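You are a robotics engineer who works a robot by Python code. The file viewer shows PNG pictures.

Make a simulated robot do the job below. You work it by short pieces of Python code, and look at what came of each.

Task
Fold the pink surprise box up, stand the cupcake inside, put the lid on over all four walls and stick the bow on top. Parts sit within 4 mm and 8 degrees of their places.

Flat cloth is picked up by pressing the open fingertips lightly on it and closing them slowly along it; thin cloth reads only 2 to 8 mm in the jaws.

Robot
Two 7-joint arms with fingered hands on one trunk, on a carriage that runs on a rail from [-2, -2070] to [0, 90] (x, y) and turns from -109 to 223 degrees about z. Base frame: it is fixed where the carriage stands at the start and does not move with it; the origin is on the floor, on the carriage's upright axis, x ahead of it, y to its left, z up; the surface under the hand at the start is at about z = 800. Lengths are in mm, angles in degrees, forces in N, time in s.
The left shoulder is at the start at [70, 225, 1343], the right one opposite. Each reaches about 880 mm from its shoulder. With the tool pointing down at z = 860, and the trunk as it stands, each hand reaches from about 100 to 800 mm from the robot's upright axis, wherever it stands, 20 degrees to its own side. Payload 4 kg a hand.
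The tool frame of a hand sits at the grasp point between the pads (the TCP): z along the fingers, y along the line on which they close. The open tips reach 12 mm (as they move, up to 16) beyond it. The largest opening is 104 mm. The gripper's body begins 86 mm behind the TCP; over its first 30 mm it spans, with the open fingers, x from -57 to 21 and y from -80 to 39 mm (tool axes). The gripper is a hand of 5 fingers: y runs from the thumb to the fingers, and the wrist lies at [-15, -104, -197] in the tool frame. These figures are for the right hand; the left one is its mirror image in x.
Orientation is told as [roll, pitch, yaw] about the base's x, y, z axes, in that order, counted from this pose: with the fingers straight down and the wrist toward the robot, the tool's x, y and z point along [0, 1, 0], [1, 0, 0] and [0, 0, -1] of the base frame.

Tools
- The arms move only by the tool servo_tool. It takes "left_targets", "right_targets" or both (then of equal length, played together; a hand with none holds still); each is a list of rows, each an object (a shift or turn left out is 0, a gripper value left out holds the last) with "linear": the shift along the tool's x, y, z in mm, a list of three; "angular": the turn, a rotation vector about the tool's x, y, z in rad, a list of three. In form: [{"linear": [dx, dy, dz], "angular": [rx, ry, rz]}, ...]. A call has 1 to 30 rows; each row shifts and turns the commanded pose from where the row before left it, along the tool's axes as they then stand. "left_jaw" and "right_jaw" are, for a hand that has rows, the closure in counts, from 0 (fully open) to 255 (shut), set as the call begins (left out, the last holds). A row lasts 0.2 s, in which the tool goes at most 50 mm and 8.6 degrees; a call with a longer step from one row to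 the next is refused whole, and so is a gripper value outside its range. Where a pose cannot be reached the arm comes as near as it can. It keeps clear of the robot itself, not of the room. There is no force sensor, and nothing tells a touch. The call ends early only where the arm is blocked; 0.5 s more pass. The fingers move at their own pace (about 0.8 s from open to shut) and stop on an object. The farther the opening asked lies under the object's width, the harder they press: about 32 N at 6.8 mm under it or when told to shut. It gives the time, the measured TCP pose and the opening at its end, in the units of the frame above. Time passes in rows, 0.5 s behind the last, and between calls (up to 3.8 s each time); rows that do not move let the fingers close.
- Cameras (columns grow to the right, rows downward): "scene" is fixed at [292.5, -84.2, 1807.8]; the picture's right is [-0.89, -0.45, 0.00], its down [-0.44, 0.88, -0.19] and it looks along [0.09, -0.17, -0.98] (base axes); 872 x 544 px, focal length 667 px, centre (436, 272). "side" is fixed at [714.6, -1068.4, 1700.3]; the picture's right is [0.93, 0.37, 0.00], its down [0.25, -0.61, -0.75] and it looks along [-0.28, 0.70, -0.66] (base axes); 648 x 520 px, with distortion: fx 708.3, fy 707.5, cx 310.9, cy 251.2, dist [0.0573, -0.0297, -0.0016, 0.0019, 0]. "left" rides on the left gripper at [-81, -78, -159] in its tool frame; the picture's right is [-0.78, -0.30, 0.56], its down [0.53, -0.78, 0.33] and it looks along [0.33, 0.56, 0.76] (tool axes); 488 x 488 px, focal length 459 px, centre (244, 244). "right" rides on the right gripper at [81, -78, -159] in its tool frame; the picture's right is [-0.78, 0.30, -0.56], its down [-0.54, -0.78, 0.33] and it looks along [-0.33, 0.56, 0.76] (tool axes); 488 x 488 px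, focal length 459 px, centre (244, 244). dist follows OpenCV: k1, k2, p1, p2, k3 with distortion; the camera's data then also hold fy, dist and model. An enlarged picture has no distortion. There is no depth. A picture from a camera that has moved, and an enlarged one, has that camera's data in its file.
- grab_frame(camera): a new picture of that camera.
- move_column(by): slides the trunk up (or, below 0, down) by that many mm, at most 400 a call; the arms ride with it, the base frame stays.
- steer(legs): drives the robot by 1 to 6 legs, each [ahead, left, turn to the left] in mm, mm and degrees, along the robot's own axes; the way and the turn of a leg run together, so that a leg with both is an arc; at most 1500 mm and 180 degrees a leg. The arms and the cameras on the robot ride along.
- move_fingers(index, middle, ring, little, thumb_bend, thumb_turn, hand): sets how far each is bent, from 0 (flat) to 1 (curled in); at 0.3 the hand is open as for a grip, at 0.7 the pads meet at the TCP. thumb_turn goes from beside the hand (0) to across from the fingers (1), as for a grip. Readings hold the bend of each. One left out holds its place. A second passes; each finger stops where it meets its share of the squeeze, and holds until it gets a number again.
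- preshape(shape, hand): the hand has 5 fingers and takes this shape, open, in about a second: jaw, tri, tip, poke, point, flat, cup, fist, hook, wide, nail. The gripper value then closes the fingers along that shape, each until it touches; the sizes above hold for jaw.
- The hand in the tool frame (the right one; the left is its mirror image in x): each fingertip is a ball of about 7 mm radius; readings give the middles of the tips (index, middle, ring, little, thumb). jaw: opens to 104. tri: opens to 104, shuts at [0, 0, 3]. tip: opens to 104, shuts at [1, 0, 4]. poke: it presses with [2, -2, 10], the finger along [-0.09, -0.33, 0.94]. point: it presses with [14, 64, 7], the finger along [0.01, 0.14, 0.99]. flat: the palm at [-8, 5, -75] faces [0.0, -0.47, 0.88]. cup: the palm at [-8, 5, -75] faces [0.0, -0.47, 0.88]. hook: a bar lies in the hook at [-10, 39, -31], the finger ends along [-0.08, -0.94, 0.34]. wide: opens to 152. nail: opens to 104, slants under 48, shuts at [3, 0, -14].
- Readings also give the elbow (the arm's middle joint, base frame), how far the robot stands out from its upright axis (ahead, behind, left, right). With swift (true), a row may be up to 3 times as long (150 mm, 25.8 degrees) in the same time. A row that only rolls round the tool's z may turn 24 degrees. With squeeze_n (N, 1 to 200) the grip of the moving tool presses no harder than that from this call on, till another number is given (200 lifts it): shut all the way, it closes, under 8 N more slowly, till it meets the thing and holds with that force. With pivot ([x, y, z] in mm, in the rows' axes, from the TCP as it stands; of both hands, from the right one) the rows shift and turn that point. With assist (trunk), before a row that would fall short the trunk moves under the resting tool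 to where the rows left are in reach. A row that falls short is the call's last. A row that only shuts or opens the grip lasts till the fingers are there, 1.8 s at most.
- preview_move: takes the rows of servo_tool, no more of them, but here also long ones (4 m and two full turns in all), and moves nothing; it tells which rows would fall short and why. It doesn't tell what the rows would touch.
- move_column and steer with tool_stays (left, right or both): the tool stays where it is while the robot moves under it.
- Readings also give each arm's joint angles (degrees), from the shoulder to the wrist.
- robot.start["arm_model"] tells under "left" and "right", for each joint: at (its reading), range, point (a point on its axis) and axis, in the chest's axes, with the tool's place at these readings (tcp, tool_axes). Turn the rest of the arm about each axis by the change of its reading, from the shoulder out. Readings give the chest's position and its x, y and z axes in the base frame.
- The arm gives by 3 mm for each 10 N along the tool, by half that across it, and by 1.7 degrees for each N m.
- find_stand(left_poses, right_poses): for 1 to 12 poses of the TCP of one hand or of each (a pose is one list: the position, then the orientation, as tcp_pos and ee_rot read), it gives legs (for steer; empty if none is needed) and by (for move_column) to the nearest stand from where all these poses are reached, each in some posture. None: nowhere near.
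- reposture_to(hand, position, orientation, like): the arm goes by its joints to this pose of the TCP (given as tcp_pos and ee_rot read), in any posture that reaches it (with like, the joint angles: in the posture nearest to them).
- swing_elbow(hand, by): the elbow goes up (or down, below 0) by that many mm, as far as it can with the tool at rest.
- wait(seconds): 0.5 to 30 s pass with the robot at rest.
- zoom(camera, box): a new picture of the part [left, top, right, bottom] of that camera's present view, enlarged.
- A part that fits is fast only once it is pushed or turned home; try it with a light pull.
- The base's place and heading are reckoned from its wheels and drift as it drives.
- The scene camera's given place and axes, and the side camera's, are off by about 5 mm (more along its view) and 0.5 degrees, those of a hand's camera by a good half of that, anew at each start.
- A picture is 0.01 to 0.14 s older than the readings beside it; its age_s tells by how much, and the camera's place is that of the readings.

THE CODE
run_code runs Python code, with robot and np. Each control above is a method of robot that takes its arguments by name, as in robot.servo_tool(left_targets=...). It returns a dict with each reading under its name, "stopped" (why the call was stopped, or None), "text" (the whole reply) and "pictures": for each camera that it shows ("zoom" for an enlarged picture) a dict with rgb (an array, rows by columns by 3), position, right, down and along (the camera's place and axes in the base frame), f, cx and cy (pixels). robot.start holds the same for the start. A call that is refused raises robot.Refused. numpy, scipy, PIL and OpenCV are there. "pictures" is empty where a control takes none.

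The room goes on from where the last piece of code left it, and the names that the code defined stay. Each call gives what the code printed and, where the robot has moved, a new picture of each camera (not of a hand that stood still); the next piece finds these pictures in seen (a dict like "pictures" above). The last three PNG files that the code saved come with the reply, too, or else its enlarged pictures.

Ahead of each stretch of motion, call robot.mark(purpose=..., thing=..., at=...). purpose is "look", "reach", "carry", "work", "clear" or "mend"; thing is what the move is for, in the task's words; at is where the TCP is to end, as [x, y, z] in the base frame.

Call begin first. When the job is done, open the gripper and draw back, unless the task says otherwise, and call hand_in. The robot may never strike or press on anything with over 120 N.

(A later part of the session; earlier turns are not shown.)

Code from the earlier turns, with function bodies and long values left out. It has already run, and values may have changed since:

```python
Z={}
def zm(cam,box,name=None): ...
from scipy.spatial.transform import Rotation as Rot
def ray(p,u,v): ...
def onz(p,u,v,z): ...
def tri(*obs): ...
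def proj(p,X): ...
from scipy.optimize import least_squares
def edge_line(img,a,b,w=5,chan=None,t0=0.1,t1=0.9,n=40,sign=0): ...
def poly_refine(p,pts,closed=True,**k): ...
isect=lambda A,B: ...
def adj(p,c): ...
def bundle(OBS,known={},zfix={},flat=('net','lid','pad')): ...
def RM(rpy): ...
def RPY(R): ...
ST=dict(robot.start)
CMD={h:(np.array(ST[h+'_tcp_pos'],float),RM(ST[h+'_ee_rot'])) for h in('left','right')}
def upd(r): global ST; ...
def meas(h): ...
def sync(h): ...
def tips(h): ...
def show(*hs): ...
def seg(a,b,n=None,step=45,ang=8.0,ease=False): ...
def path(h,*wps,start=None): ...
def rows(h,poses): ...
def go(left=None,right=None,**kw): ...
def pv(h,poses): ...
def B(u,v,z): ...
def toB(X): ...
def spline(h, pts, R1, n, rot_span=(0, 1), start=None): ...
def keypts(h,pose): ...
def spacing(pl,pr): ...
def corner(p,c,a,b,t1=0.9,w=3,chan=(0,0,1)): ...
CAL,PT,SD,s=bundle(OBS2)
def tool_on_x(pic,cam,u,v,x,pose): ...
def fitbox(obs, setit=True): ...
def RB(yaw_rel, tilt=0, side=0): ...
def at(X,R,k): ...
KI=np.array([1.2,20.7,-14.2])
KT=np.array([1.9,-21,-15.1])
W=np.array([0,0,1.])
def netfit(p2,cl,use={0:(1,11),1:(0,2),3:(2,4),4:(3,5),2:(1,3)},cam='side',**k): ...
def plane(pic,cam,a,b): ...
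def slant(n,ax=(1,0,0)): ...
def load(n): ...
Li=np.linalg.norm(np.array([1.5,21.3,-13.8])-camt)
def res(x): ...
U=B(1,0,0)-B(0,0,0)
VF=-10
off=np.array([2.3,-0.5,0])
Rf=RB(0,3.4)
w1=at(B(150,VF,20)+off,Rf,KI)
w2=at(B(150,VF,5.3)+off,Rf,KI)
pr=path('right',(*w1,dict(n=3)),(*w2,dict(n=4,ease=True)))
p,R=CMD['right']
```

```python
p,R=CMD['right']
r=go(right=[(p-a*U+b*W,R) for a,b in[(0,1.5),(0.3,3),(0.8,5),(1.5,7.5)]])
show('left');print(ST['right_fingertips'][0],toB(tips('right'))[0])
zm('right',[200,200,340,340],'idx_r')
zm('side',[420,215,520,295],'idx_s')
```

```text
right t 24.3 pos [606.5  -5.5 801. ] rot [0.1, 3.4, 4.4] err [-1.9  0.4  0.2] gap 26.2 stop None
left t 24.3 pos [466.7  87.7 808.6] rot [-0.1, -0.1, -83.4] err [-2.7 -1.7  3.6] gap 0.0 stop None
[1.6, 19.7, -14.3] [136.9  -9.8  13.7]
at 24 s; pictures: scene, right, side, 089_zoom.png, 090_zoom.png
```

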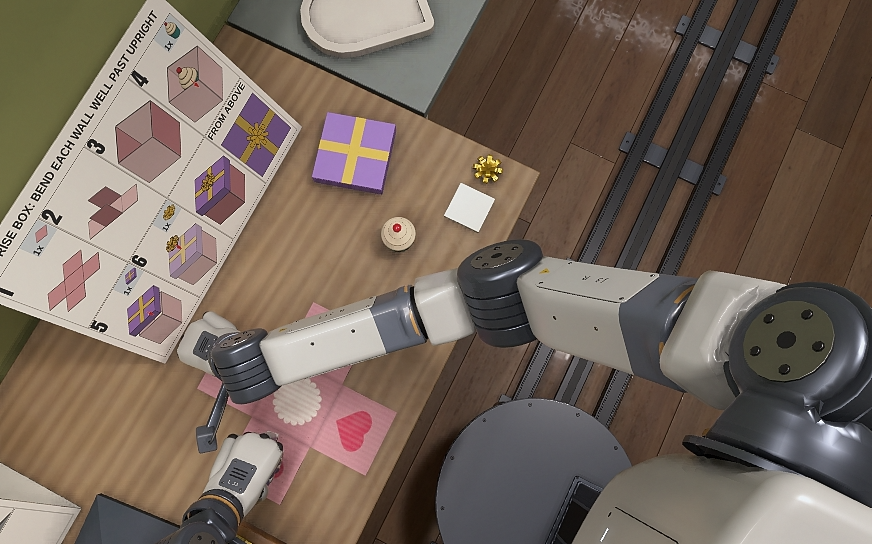

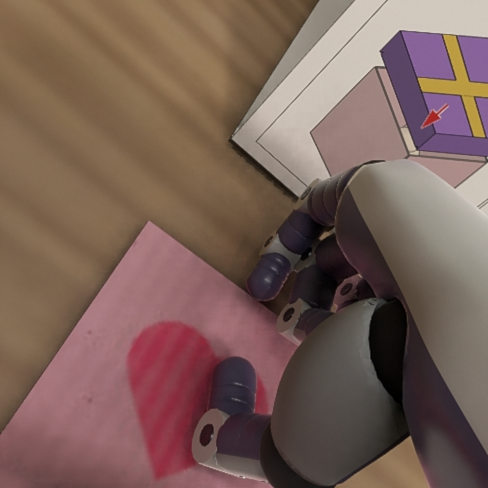

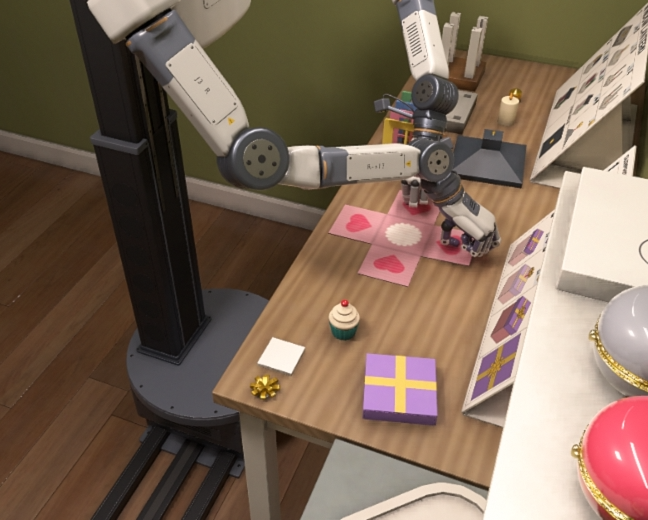

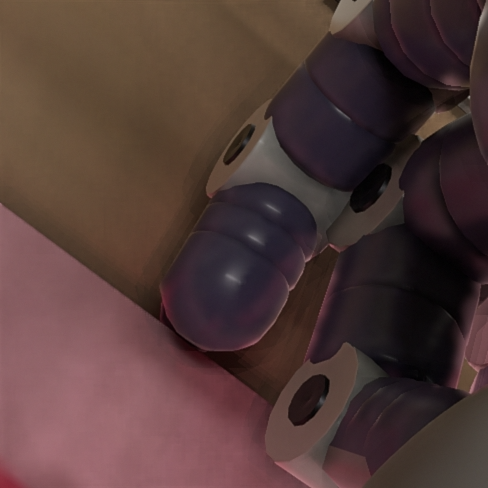

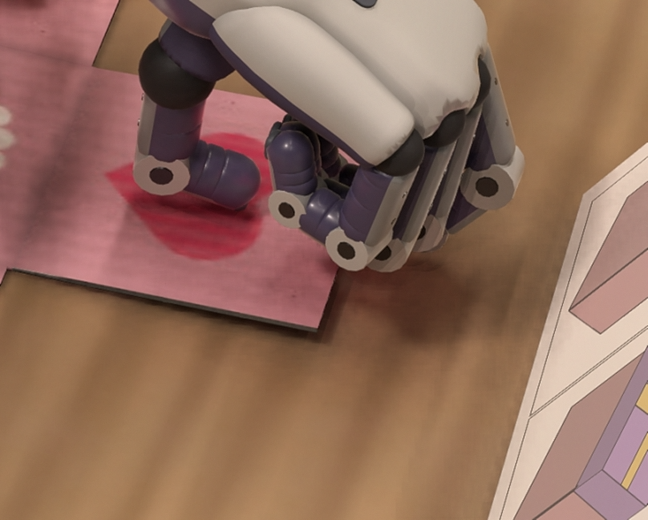

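```python
p2=zm('side',[322,180,497,310],'net_side2')
```

```text
at 24 s; pictures: 092_zoom.png
```

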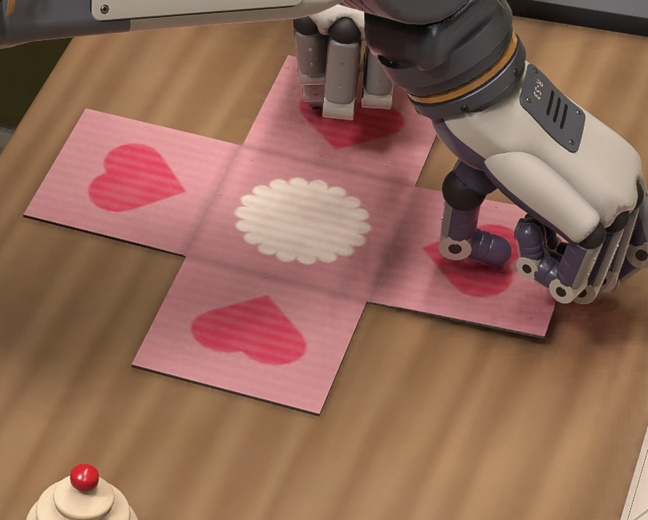

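```python
netfit(p2,{0:(320,413),1:(132,364),2:(186,255),3:(24,214),4:(86,109),5:(243,146),11:(367,301)})
WD={'far':(1,0),'near':(-1,0),'left':(0,1),'right':(0,-1)}
def wallpt(w,th,s,r=90.2,h=0.75):
    # box-frame point on wall w at angle th, r from the crease, s along the crease (v for far/near, u for left/right)
    a,b=WD[w];t=np.radians(th);d=50.1+r*np.cos(t);z=h+r*np.sin(t)
    return (a*d,s,z) if a else (s,b*d,z)
def wallangle(w,obs):
    # obs: (cam,pic,s,(px,py))
    def res(x):
        r=[]
        for cam,pic,s_,uv in obs:
            q=adj(pic,CAL[cam]);X=B(*wallpt(w,x[0],s_,h=1.5));r+=list((proj(q,X)-uv)*np.linalg.norm(X-q['position'])/q['f'])
        return r
    best=min((least_squares(res,[a]) for a in(10,60,100,130)),key=lambda s:s.cost)
    print(w,'angle',round(best.x[0],1),'res',np.round(best.fun,1).tolist());return best.x[0]
c10=corner(Z['idx_s'],(318,328),(8,269),(336,272),w=4,chan=(.5,0,1))
th=wallangle('far',[('side',Z['idx_s'],-50.1,c10)])
pi=Z['idx_r'];q=adj(pi,CAL['right']);o,d=ray(q,224,290);Xb=o+d*Li
zz=800.4+1.5+90*np.sin(np.radians(th))
print('ball',toB(Xb),'edge',[toB(onz(q,*uv,zz)) for uv in[(0,204),(160,320),(272,402)]],toB(tips('right')[0]),'holder',toB(tips('left')[0]))
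```

```text
box [480.87, -1.02, 0.15] res [-0.1, 0.0, 0.1, 0.0, 0.0, 0.0, -0.0, 0.1, 0.1, -0.1]
far angle 3.6 res [-0.1, -0.0]
ball [147.   -4.4   9.5] edge [array([139.4,  24.5,   7.1]), array([139.8,   0.5,   7.1]), array([139.9, -17.6,   7.1])] [146.   -1.7  13.7] holder [-18.7  98.2  10. ]
at 24 s; pictures: none, as the robot has not moved
```

```python
U=B(1,0,0)-B(0,0,0);V=B(0,1,0)-B(0,0,0)
p,R=CMD['right']
TN=np.array([1.2,14.2,-7.2])
T0=p+R@TN
def arcP(w,th,s,r): return B(*wallpt(w,th,s,r))
ths=[5.5,8,11,15,19,24,29,34,40,46,52,58,64]
pr=[]
for i,t in enumerate(ths):
    r_=90.2-0.6-min(t-3.6,25)*0.11-max(t-28.6,0)*0.04
    X=T0+arcP('far',t,0,r_)-arcP('far',3.6,0,90.2)
    Rr=Rot.from_euler('z',-4.0*min(1,(i+1)/8),degrees=True).as_matrix()@R
    pr.append(at(X,Rr,TN))
print(spacing([meas('left')],pr))
robot.mark(purpose='work',thing='fold up the far wall of the pink surprise box',at=pr[-1][0].tolist())
r=go(right=pr)
show('left');print(ST['right_fingertips'][0],toB(tips('right'))[0])
zm('right',[100,150,400,450],'idx_r')
zm('side',[322,160,497,300],'net_side2')
```

```text
[85, 88, 92, 96, 98, 99, 101, 103, 106, 108, 111, 111, 106]
right t 27.2 pos [555.7  -4.2 871.9] rot [0.3, 3.4, 0.7] err [0.  0.8 0. ] gap 26.8 stop None
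left t 27.2 pos [466.9  88.  808.6] rot [-0.1, -0.1, -83.4] err [-2.5 -1.4  3.6] gap 0.0 stop None
[1.6, 19.7, -14.3] [95.3 -1.7 84.6]
at 27 s; pictures: scene, right, side, 094_zoom.png, 095_zoom.png
```

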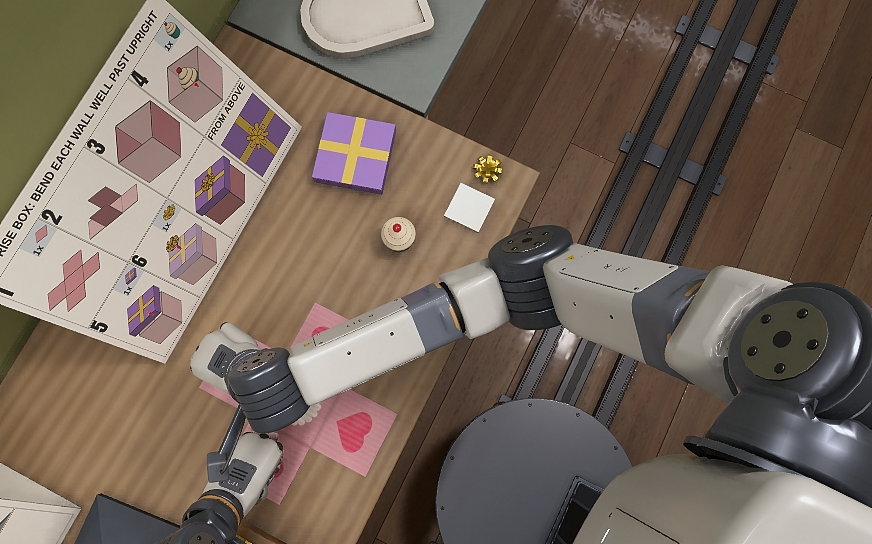

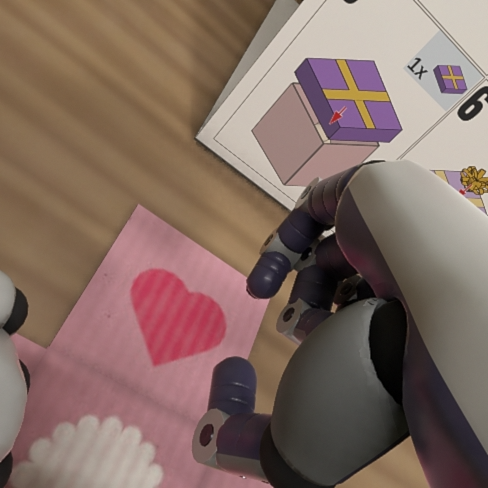

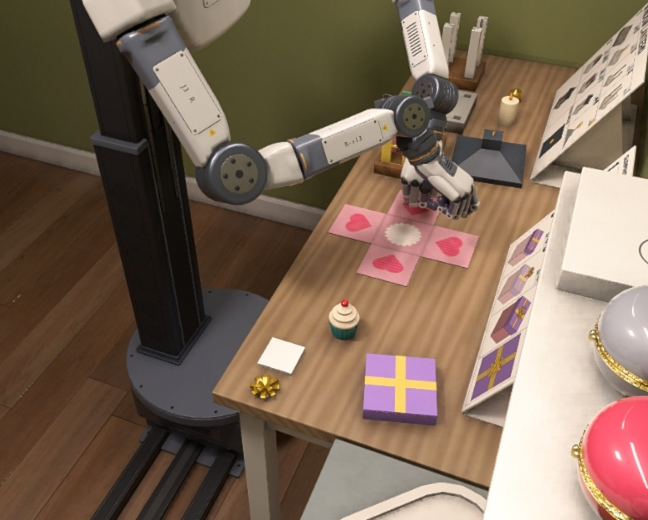

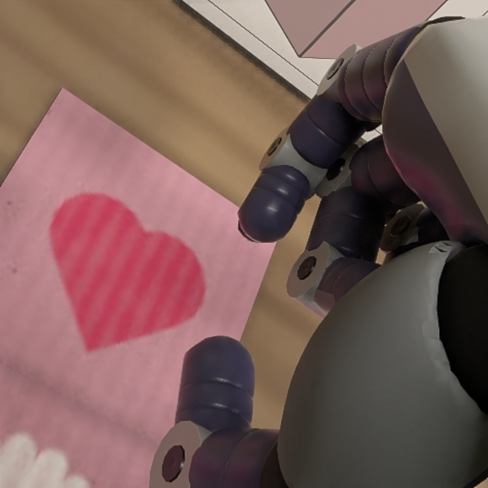

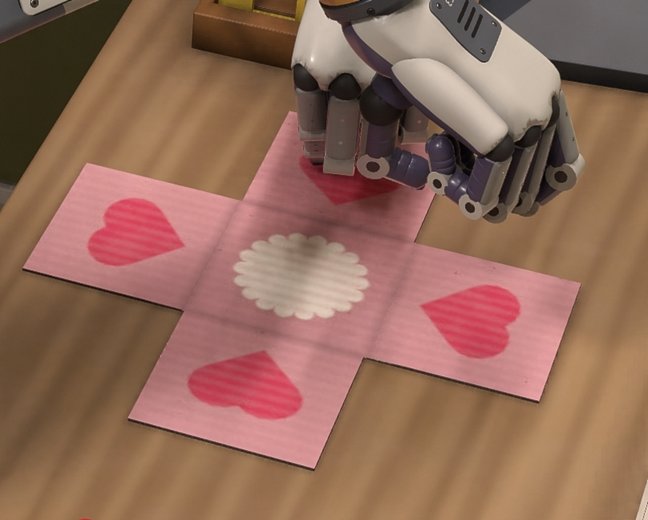

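```python
p2=Z['net_side2']
netfit(p2,{0:(316,468),1:(128,419),2:(183,310),3:(23,268),4:(87,163),5:(242,201),11:(364,356),10:(540,402),9:(581,283),8:(415,242)},use={0:(1,11),1:(0,2),3:(2,4),4:(3,5),10:(11,9),9:(10,8)})
pe=zm('scene',[330,330,490,543],'tedge')
qs=adj(seen['scene'],CAL['scene']);qd=adj(seen['side'],CAL['side'])
print([onz(qs,*uv,800.4) for uv in[(539,173),(360,543)]],[onz(qd,*uv,800.4) for uv in[(214,396),(300,255),(340,188)]])
for x in(300,305,310,315):print(x,proj(adj(pe,CAL['scene']),[[x,-40,800.4],[x,60,800.4]]).ravel())
Rn=RM([0,-35,4])
w=at([295,-15,790],Rn,KT)
pv('right',path('right',(at([280,-30,850],Rn,KT)[0],Rn),w,at([410,-10,870],Rn,KT)))
```

```text
box [479.94, -1.06, -0.48] res [-0.1, -0.0, 0.1, -0.0, 0.0, 0.0, -0.0, 0.1, -0.0, -0.0, 0.0, 0.1]
[array([ 309.3, -482.9,  800.4]), array([305. , 133.6, 800.4])] [array([ 314.4, -490.4,  800.4]), array([ 312.9, -132. ,  800.4]), array([310.2, 101.1, 800.4])]
300 [456.9 261.7 376.9 424.6]
305 [449.1 257.7 369.1 420.4]
310 [441.4 253.7 361.2 416.3]
315 [433.7 249.7 353.4 412.2]
every row is in reach
right fingertips at the last pose, as now bent (base frame): [[442.0, -8.0, 894.0], [404.0, -22.0, 907.0], [398.0, -39.0, 912.0], [394.0, -50.0, 917.0], [408.0, -11.0, 871.0]]
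at 27 s; pictures: scene, side, 097_zoom.png
```

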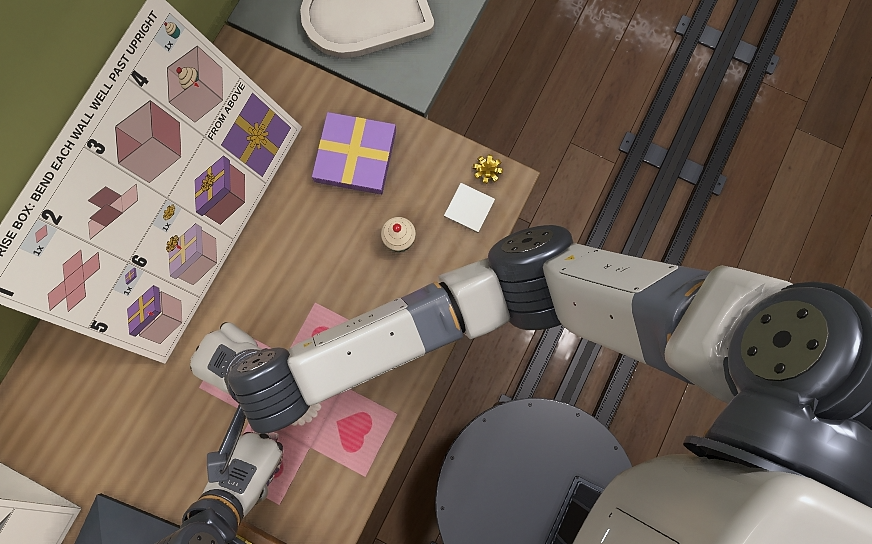

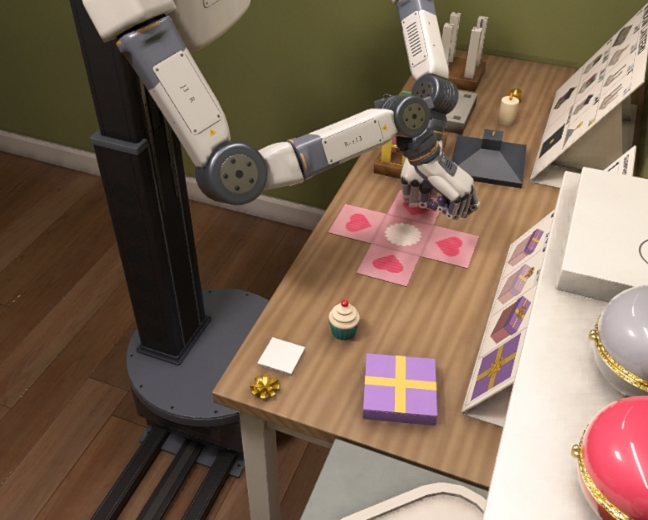

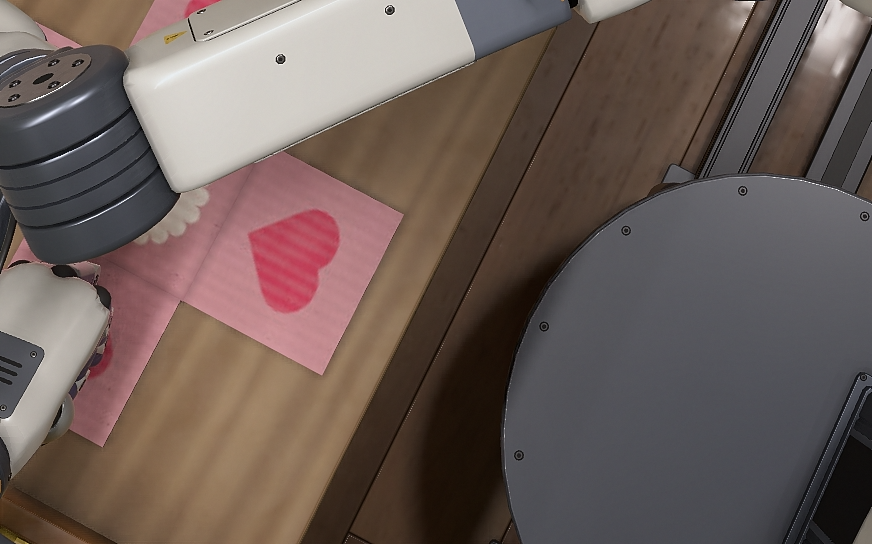

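```python
Rn=RM([0,-35,3])
w=at([258,-12,790.5],Rn,KT)
pr=spline('right',[(400,-50,900),(w[0][0]-15,-25,880),w[0]],Rn,13)
p,R=CMD['left']
pl=[CMD['left']]*2+path('left',(p+[-63,0,0],None,dict(n=10,ease=True)))
print(len(pr),spacing(pl,pr))
print([np.round(q+Q@KI).tolist() for q,Q in pr[-6:]])
robot.mark(purpose='mend',thing='slide the near wall of the pink surprise box over the table edge',at=w[0].tolist())
r=go(left=pl,right=pr)
print(tips('right')[[0,4]],tips('left')[0],ST['right_joint angles'])
p2=zm('side',[285,170,475,300],'net_side2')
```

```text
13 [102, 97, 98, 104, 113, 124, 135, 146, 156, 166, 167, 165, 164]
[[362.0, -28.0, 894.0], [334.0, -26.0, 884.0], [309.0, -21.0, 867.0], [295.0, -16.0, 842.0], [292.0, -12.0, 823.0], [293.0, -11.0, 814.0]]
left t 30.9 pos [407.5  87.9 809. ] rot [0.2, -0.4, -83.4] err [ 1.1 -1.5  4. ] gap 0.0 stop None
right t 30.9 pos [281.7 -13.7 792.9] rot [0.7, -34.9, 2.8] err [-2.2 -1.2  2.7] gap 26.8 stop None
[[289.6 -11.9 815.9]
 [256.1 -12.9 792.7]] [402.5  96.2 809.3] [-4.6, 21.8, -81.6, 92.7, -77.4, -74.3, 106.4]
at 31 s; pictures: scene, right, left, side, 101_zoom.png
```

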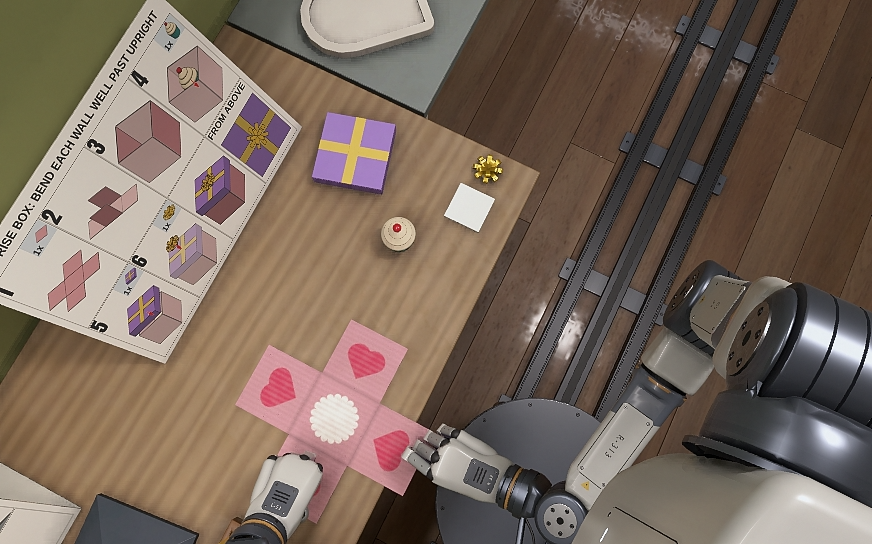

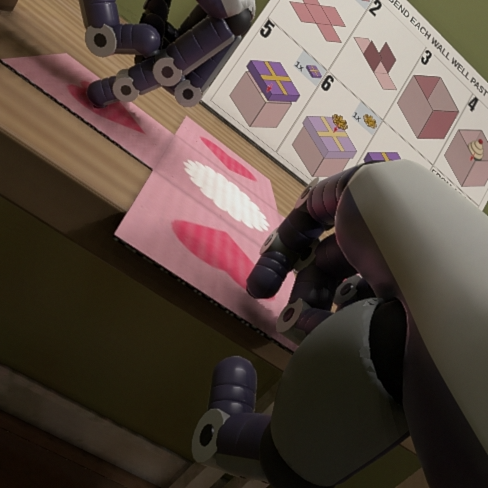

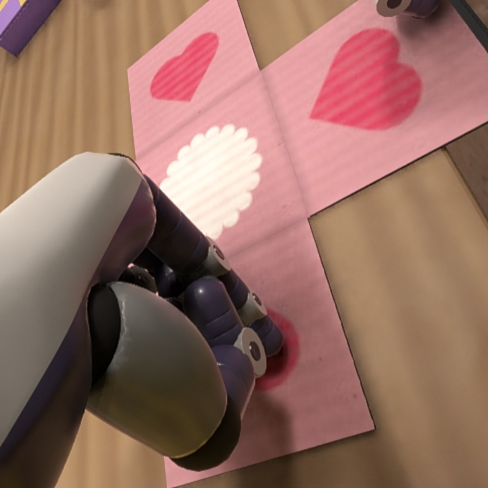

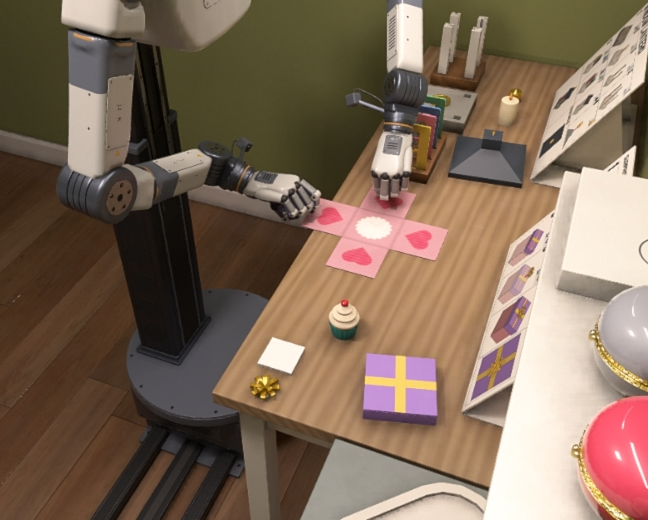

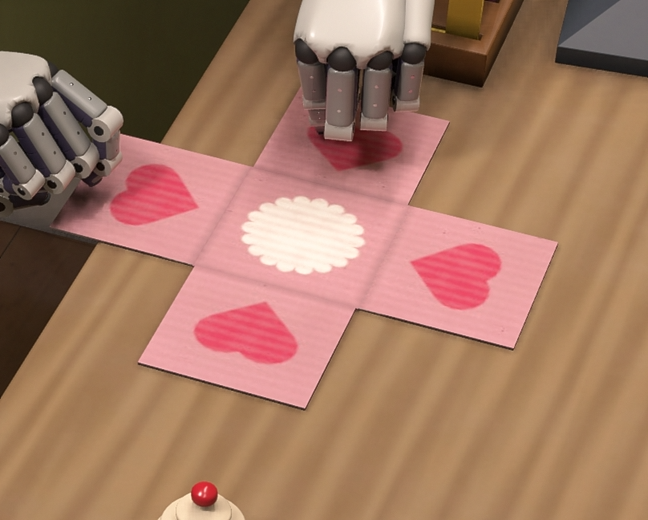

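```python
netfit(p2,{0:(305,408),1:(138,362),2:(193,266),3:(52,226),11:(355,308),10:(514,348),9:(558,241),8:(410,205),7:(449,121)},use={0:(1,11),1:(0,2),2:(1,3),10:(11,9),9:(10,8),8:(9,7)})
sync('right')
def ballpt(w,th,s,r,rb=7.7):
    # centre of a fingertip that touches the outer face of wall w
    a,b=WD[w];t=np.radians(th);k=rb+0.75
    d=50.1+r*np.cos(t)+k*np.sin(t);z=0.75+r*np.sin(t)-k*np.cos(t)
    return B(a*d,s,z) if a else B(s,b*d,z)
SN=-8
print(toB(tips('right')[4]),ballpt('near',0,SN,77),toB(tips('left')[0]))
pr=[at(B(-150,SN,-10),RB(0,-35),KT),at(B(-137,SN,-10),RB(0,-35),KT),at(B(-129,SN,-9.5),RB(0,-35),KT)]
for t in [4,11,20,30,41,52,63,74,85,95,104,111,115,115,108,95,82,74]:
    f=min(1,len(pr)/15)
    pr.append(at(ballpt('near',t,SN,77),RB(0,-35+17*max(0,(len(pr)-5)/10 if len(pr)<15 else 1)),KT))
print(spacing([meas('left')],pr))
robot.mark(purpose='work',thing='fold up the near wall of the pink surprise box',at=pr[-1][0].tolist())
r=go(right=pr)
show('left');print(toB(tips('right'))[[0,4]])
p2=zm('side',[285,150,475,300],'net_side2')
```

```text
box [419.27, -2.6, -0.78] res [-0.1, -0.0, 0.1, 0.0, 0.1, -0.0, 0.0, 0.0, -0.0, 0.0, -0.1, -0.0]
[-163.   -12.6   -7.7] [292.1  -8.9 792.7] [-18.1  98.5   8.9]
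[155, 145, 140, 138, 137, 136, 134, 127, 120, 112, 105, 98, 92, 88, 85, 84, 84, 86, 91, 99, 104]
right t 35.5 pos [363.9 -11.1 864.2] rot [-0.4, -17.9, -0.5] err [-0.4  0.7 -0.8] gap 26.5 stop None
left t 35.5 pos [406.3  88.6 810. ] rot [0.2, -0.3, -83.4] err [-0.1 -0.8  5. ] gap 0.0 stop None
[[-39.3  -6.9  83.8]
 [-79.8  -7.1  71. ]]
at 36 s; pictures: scene, right, side, 104_zoom.png
```

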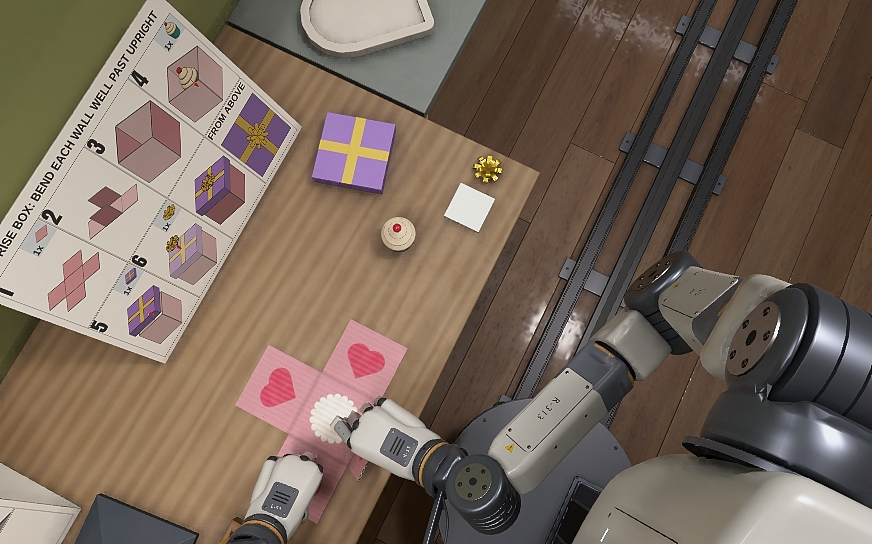

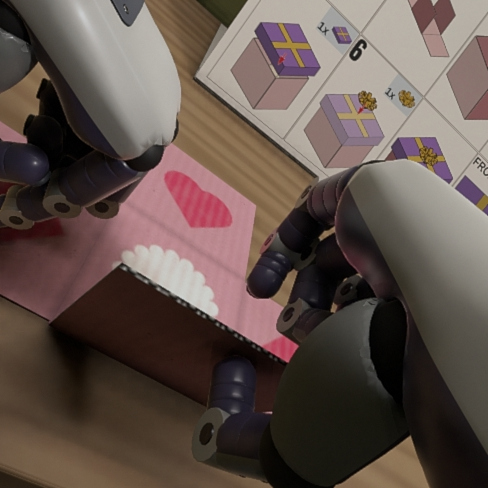

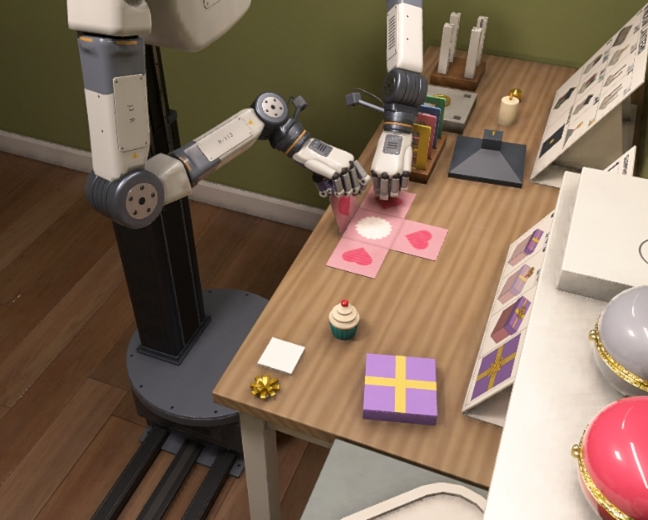

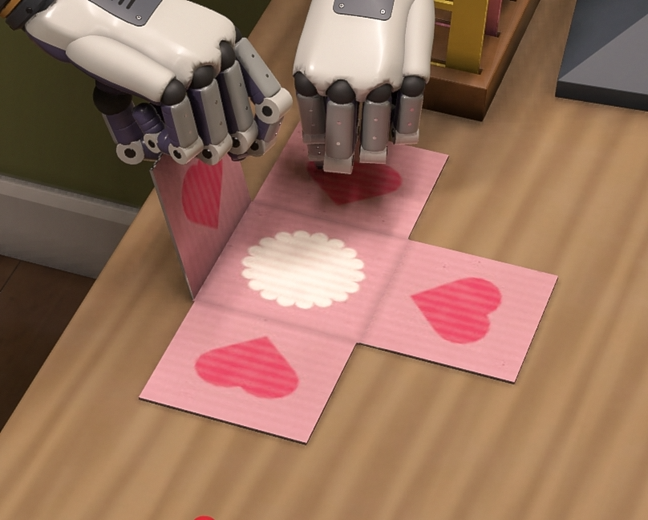

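```python
pa=zm('right',[30,230,290,420],'wr')
pb=zm('side',[320,190,380,245],'ws')
wallangle('near',[('side',p2,-50.1,(153.5,169))])
wallangle('near',[('right',seen['right'],50.1,(121,262))])
```

```text
near angle 73.3 res [-0.0, -0.2]
near angle 72.0 res [-0.1, -0.1]
at 36 s; pictures: 106_zoom.png, 107_zoom.png
```

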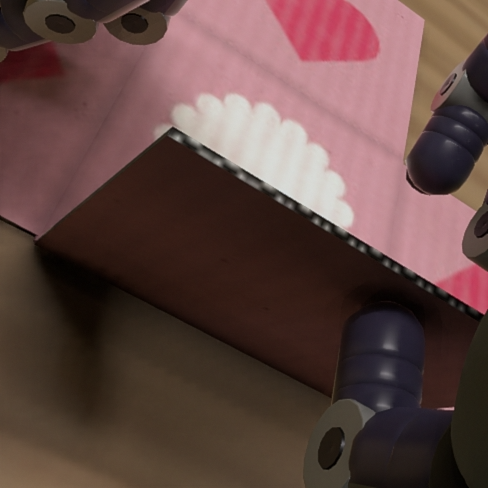

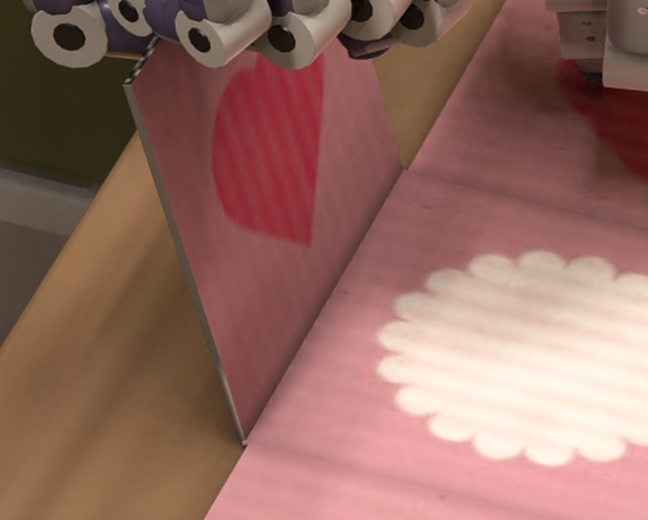

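```python
Rq=RB(0,-18)
pr=[at(ballpt('near',t,SN,r_),Rq,KT) for t,r_ in [(84,77),(98,77),(112,76),(123,75),(131,75),(135,75),(135,75),(135,75),(127,75),(112,76),(96,77),(82,77),(72,77),(67,77)]]
print(spacing([meas('left')],pr))
r=go(right=pr)
show('left');print(toB(tips('right'))[[0,4]])
p2=zm('side',[285,150,475,300],'net_side2')
pa=zm('right',[30,200,290,460],'wr')
```

```text
[97, 90, 85, 83, 84, 84, 84, 84, 83, 85, 91, 99, 105, 108]
right t 38.9 pos [357.4 -11.2 860.8] rot [-0.4, -17.9, -0.5] err [ 1.6  0.4 -0.1] gap 26.6 stop None
left t 38.9 pos [406.4  86.9 809.4] rot [0.1, -0.4, -83.4] err [ 0.  -2.5  4.4] gap 0.0 stop None
[[-45.8  -7.1  80.4]
 [-86.3  -7.3  67.6]]
at 39 s; pictures: scene, right, side, 109_zoom.png, 110_zoom.png
```

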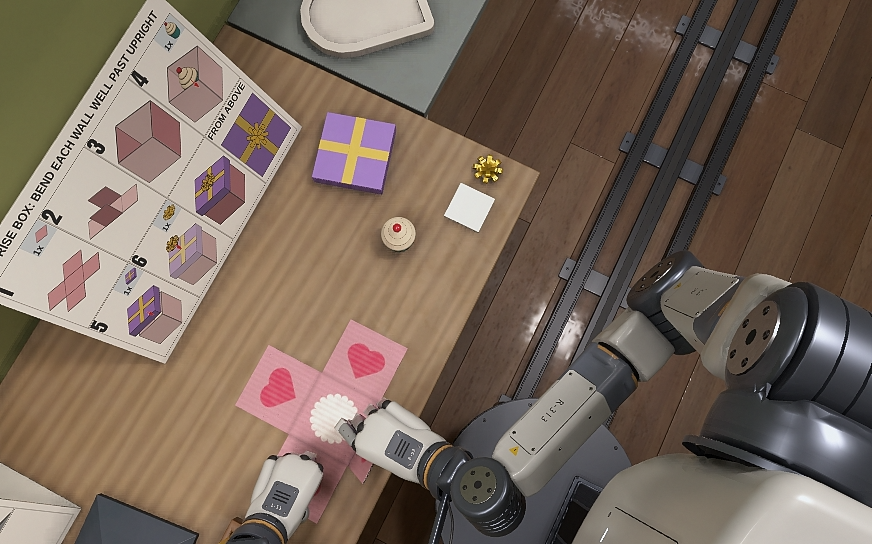

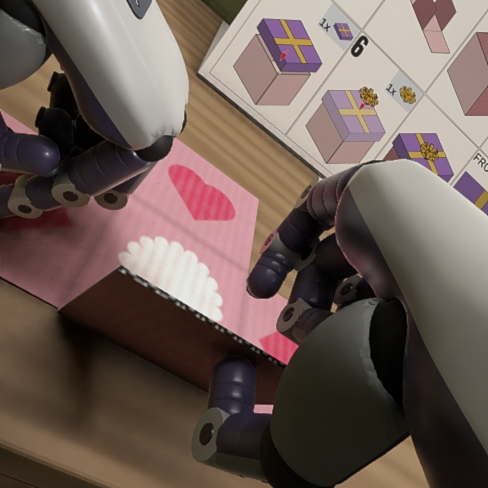

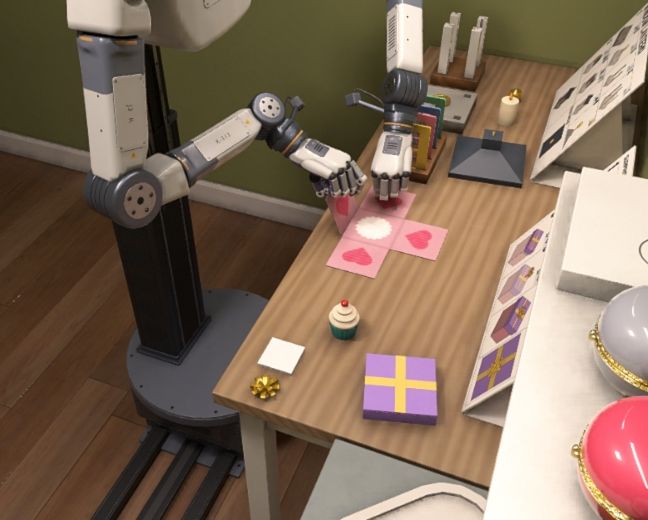

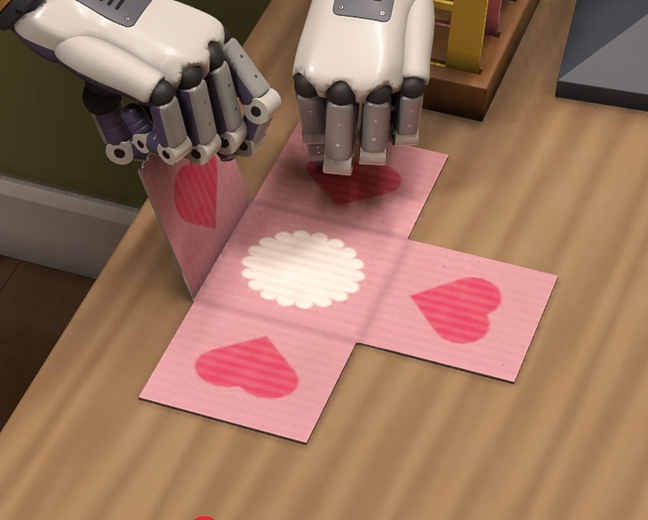

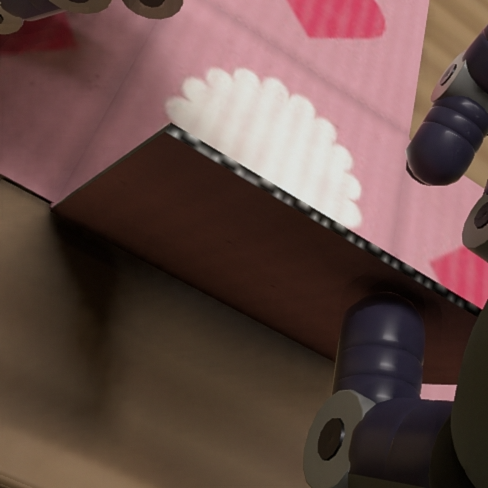

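```python
wallangle('near',[('side',p2,-50.1,(140.5,171.5))])
pose=meas('right')
for s_ in(-50,-30,-17,-8,20):print(s_,pose[1].T@(B(*wallpt('near',68,s_))-pose[0]))
pa=zm('right',[210,270,330,390],'wr')
pb=zm('side',[312,172,362,212],'ws')
```

```text
near angle 68.0 res [-0.1, -1.2]
-50 [-40.7 -13.9 -29.4]
-30 [-20.7 -13.8 -29.5]
-17 [ -7.7 -13.7 -29.6]
-8 [  1.3 -13.7 -29.6]
20 [ 29.3 -13.6 -29.8]
at 39 s; pictures: 112_zoom.png, 113_zoom.png
```

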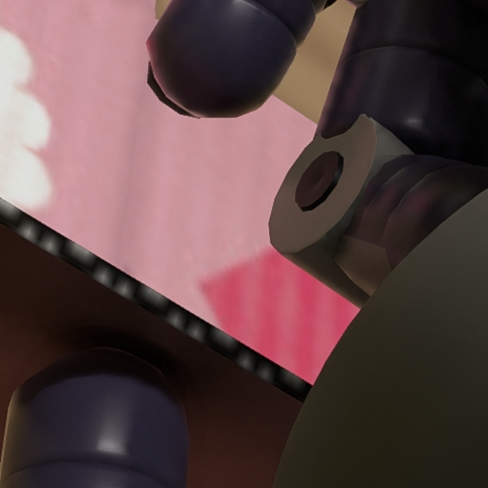

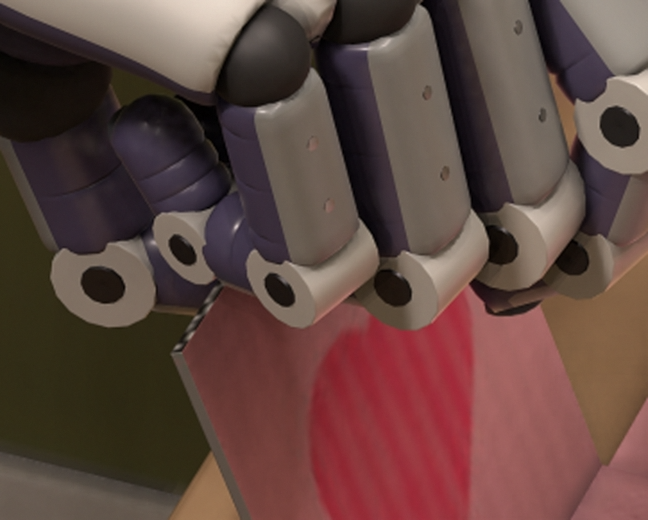

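```python
print('middle DIP',[tool_on_x(pa,'right',318,180,x,pose) for x in(-2,0)])
p,R=CMD['right'];d=B(*wallpt('near',66,0,1))-B(*wallpt('near',66,0,0))
r=go(right=[(p+d*k,R) for k in(10,22,30)])
p2=zm('side',[285,150,475,300],'net_side2')
pa=zm('right',[0,200,290,488],'wr')
```

```text
middle DIP [array([ -2. ,   0.3, -33.4]), array([  0. ,  -1.6, -36.5])]
right t 39.9 pos [343.2  -9.8 887.8] rot [-0.4, -17.8, -0.5] err [-0.4  1.7 -0.5] gap 26.6 stop None
at 40 s; pictures: scene, right, side, 115_zoom.png, 116_zoom.png
```

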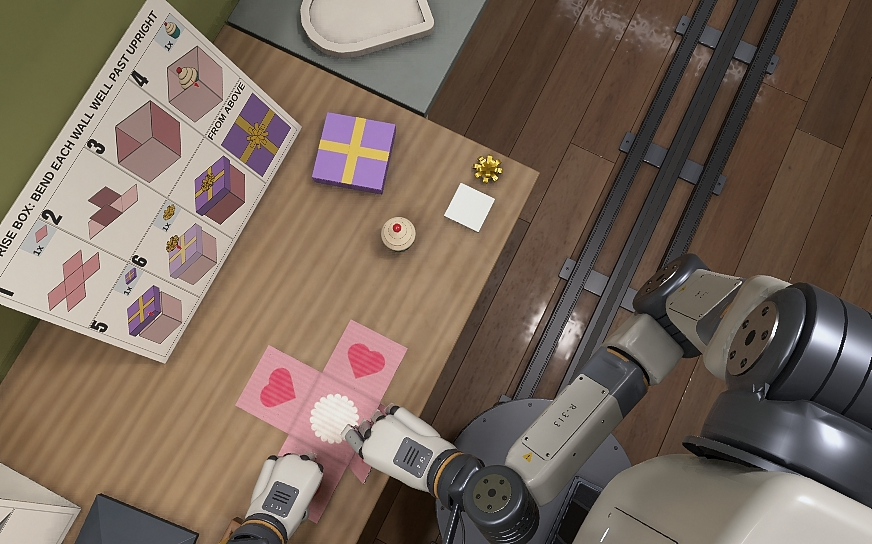

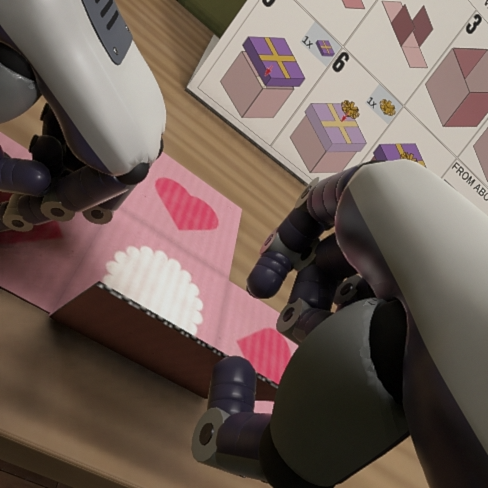

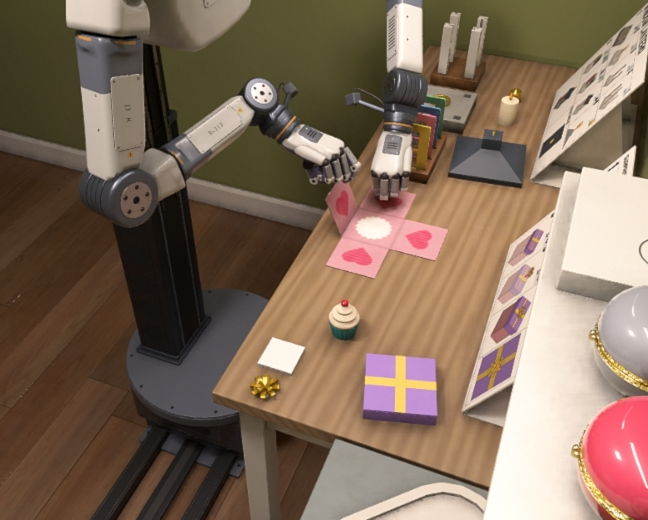

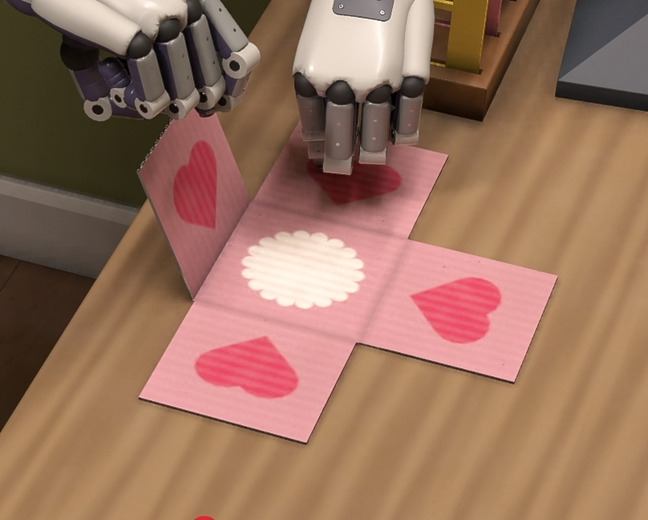

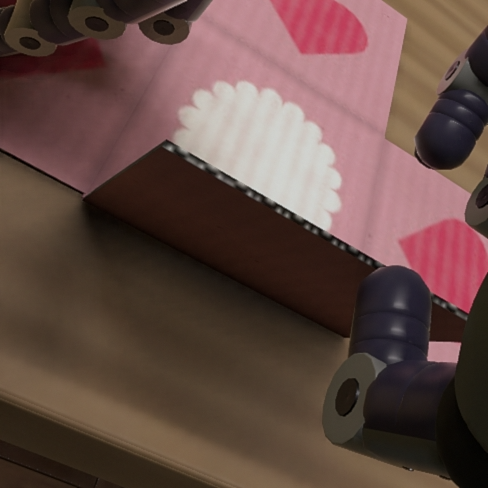

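```python
a=load('109_zoom');print('moved since release',corner(a,(138,171),(192,298),(155,152),w=3,chan=(.5,0,1),t1=.8),corner(Z['net_side2'],(138,171),(192,298),(155,152),w=3,chan=(.5,0,1),t1=.8))
sync('right')
pr=[at(ballpt('near',t,SN,r_),Rq,KT) for t,r_ in [(63,94),(63,85),(70,84),(82,84),(95,84),(106,84),(112,84),(112,84),(106,84),(98,84),(92,84),(89,84)]]
r=go(right=pr)
print(toB(tips('right'))[[0,4]],toB(ballpt('near',89,SN,84)))
p2=zm('side',[285,150,475,300],'net_side2')
pa=zm('right',[0,200,290,488],'wr')
```

```text
moved since release [136.9 172.1] [136.1 172. ]
right t 42.9 pos [385.1 -12.8 874.7] rot [-0.2, -18.2, -0.7] err [ 1.3 -0.8 -2.4] gap 26.6 stop None
[[-18.2  -8.4  94.4]
 [-58.6  -8.4  81.4]] [-60.   -8.   84.6]
at 43 s; pictures: scene, right, side, 119_zoom.png, 120_zoom.png
```

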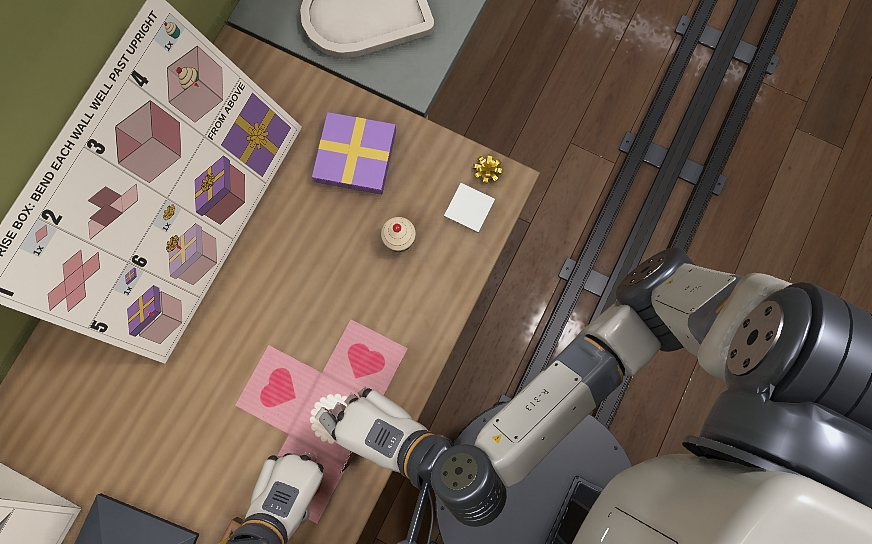

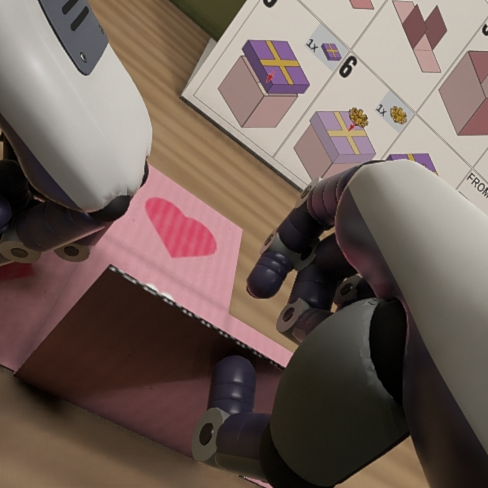

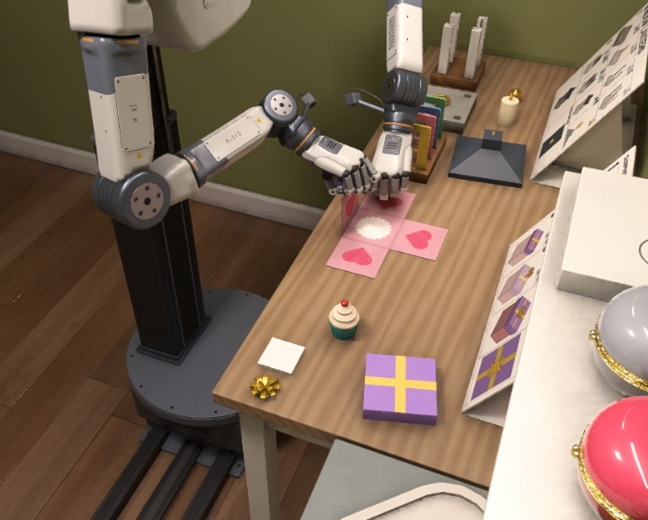

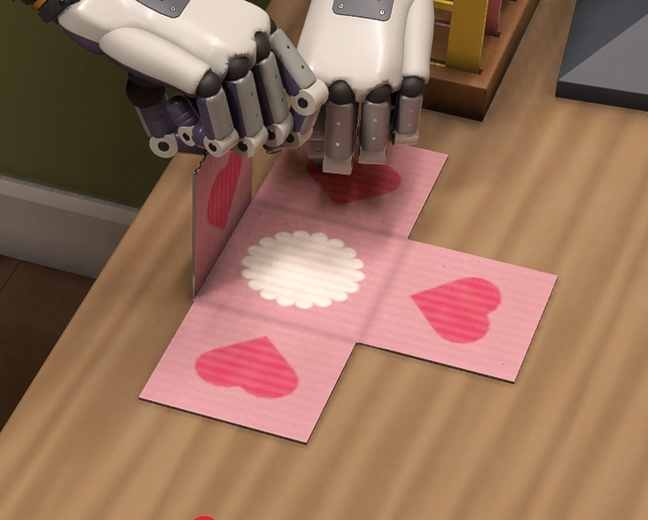

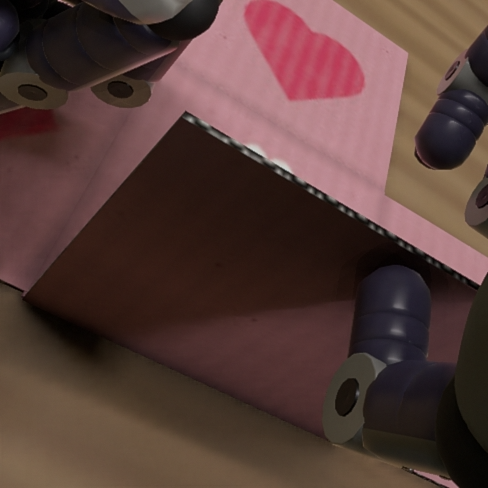

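```python
wallangle('near',[('side',p2,-50.1,(195,171))])
p,R=CMD['right']
r=go(right=[(p+W*k-U*j,R) for k,j in((8,0),(18,1),(25,2))])
p2=zm('side',[285,150,475,300],'net_side2')
```

```text
near angle 89.0 res [-0.3, 1.2]
right t 44.0 pos [381.  -12.9 903.1] rot [-0.1, -18.2, -0.7] err [-0.8 -0.9  1. ] gap 26.6 stop None
at 44 s; pictures: scene, right, side, 123_zoom.png
```

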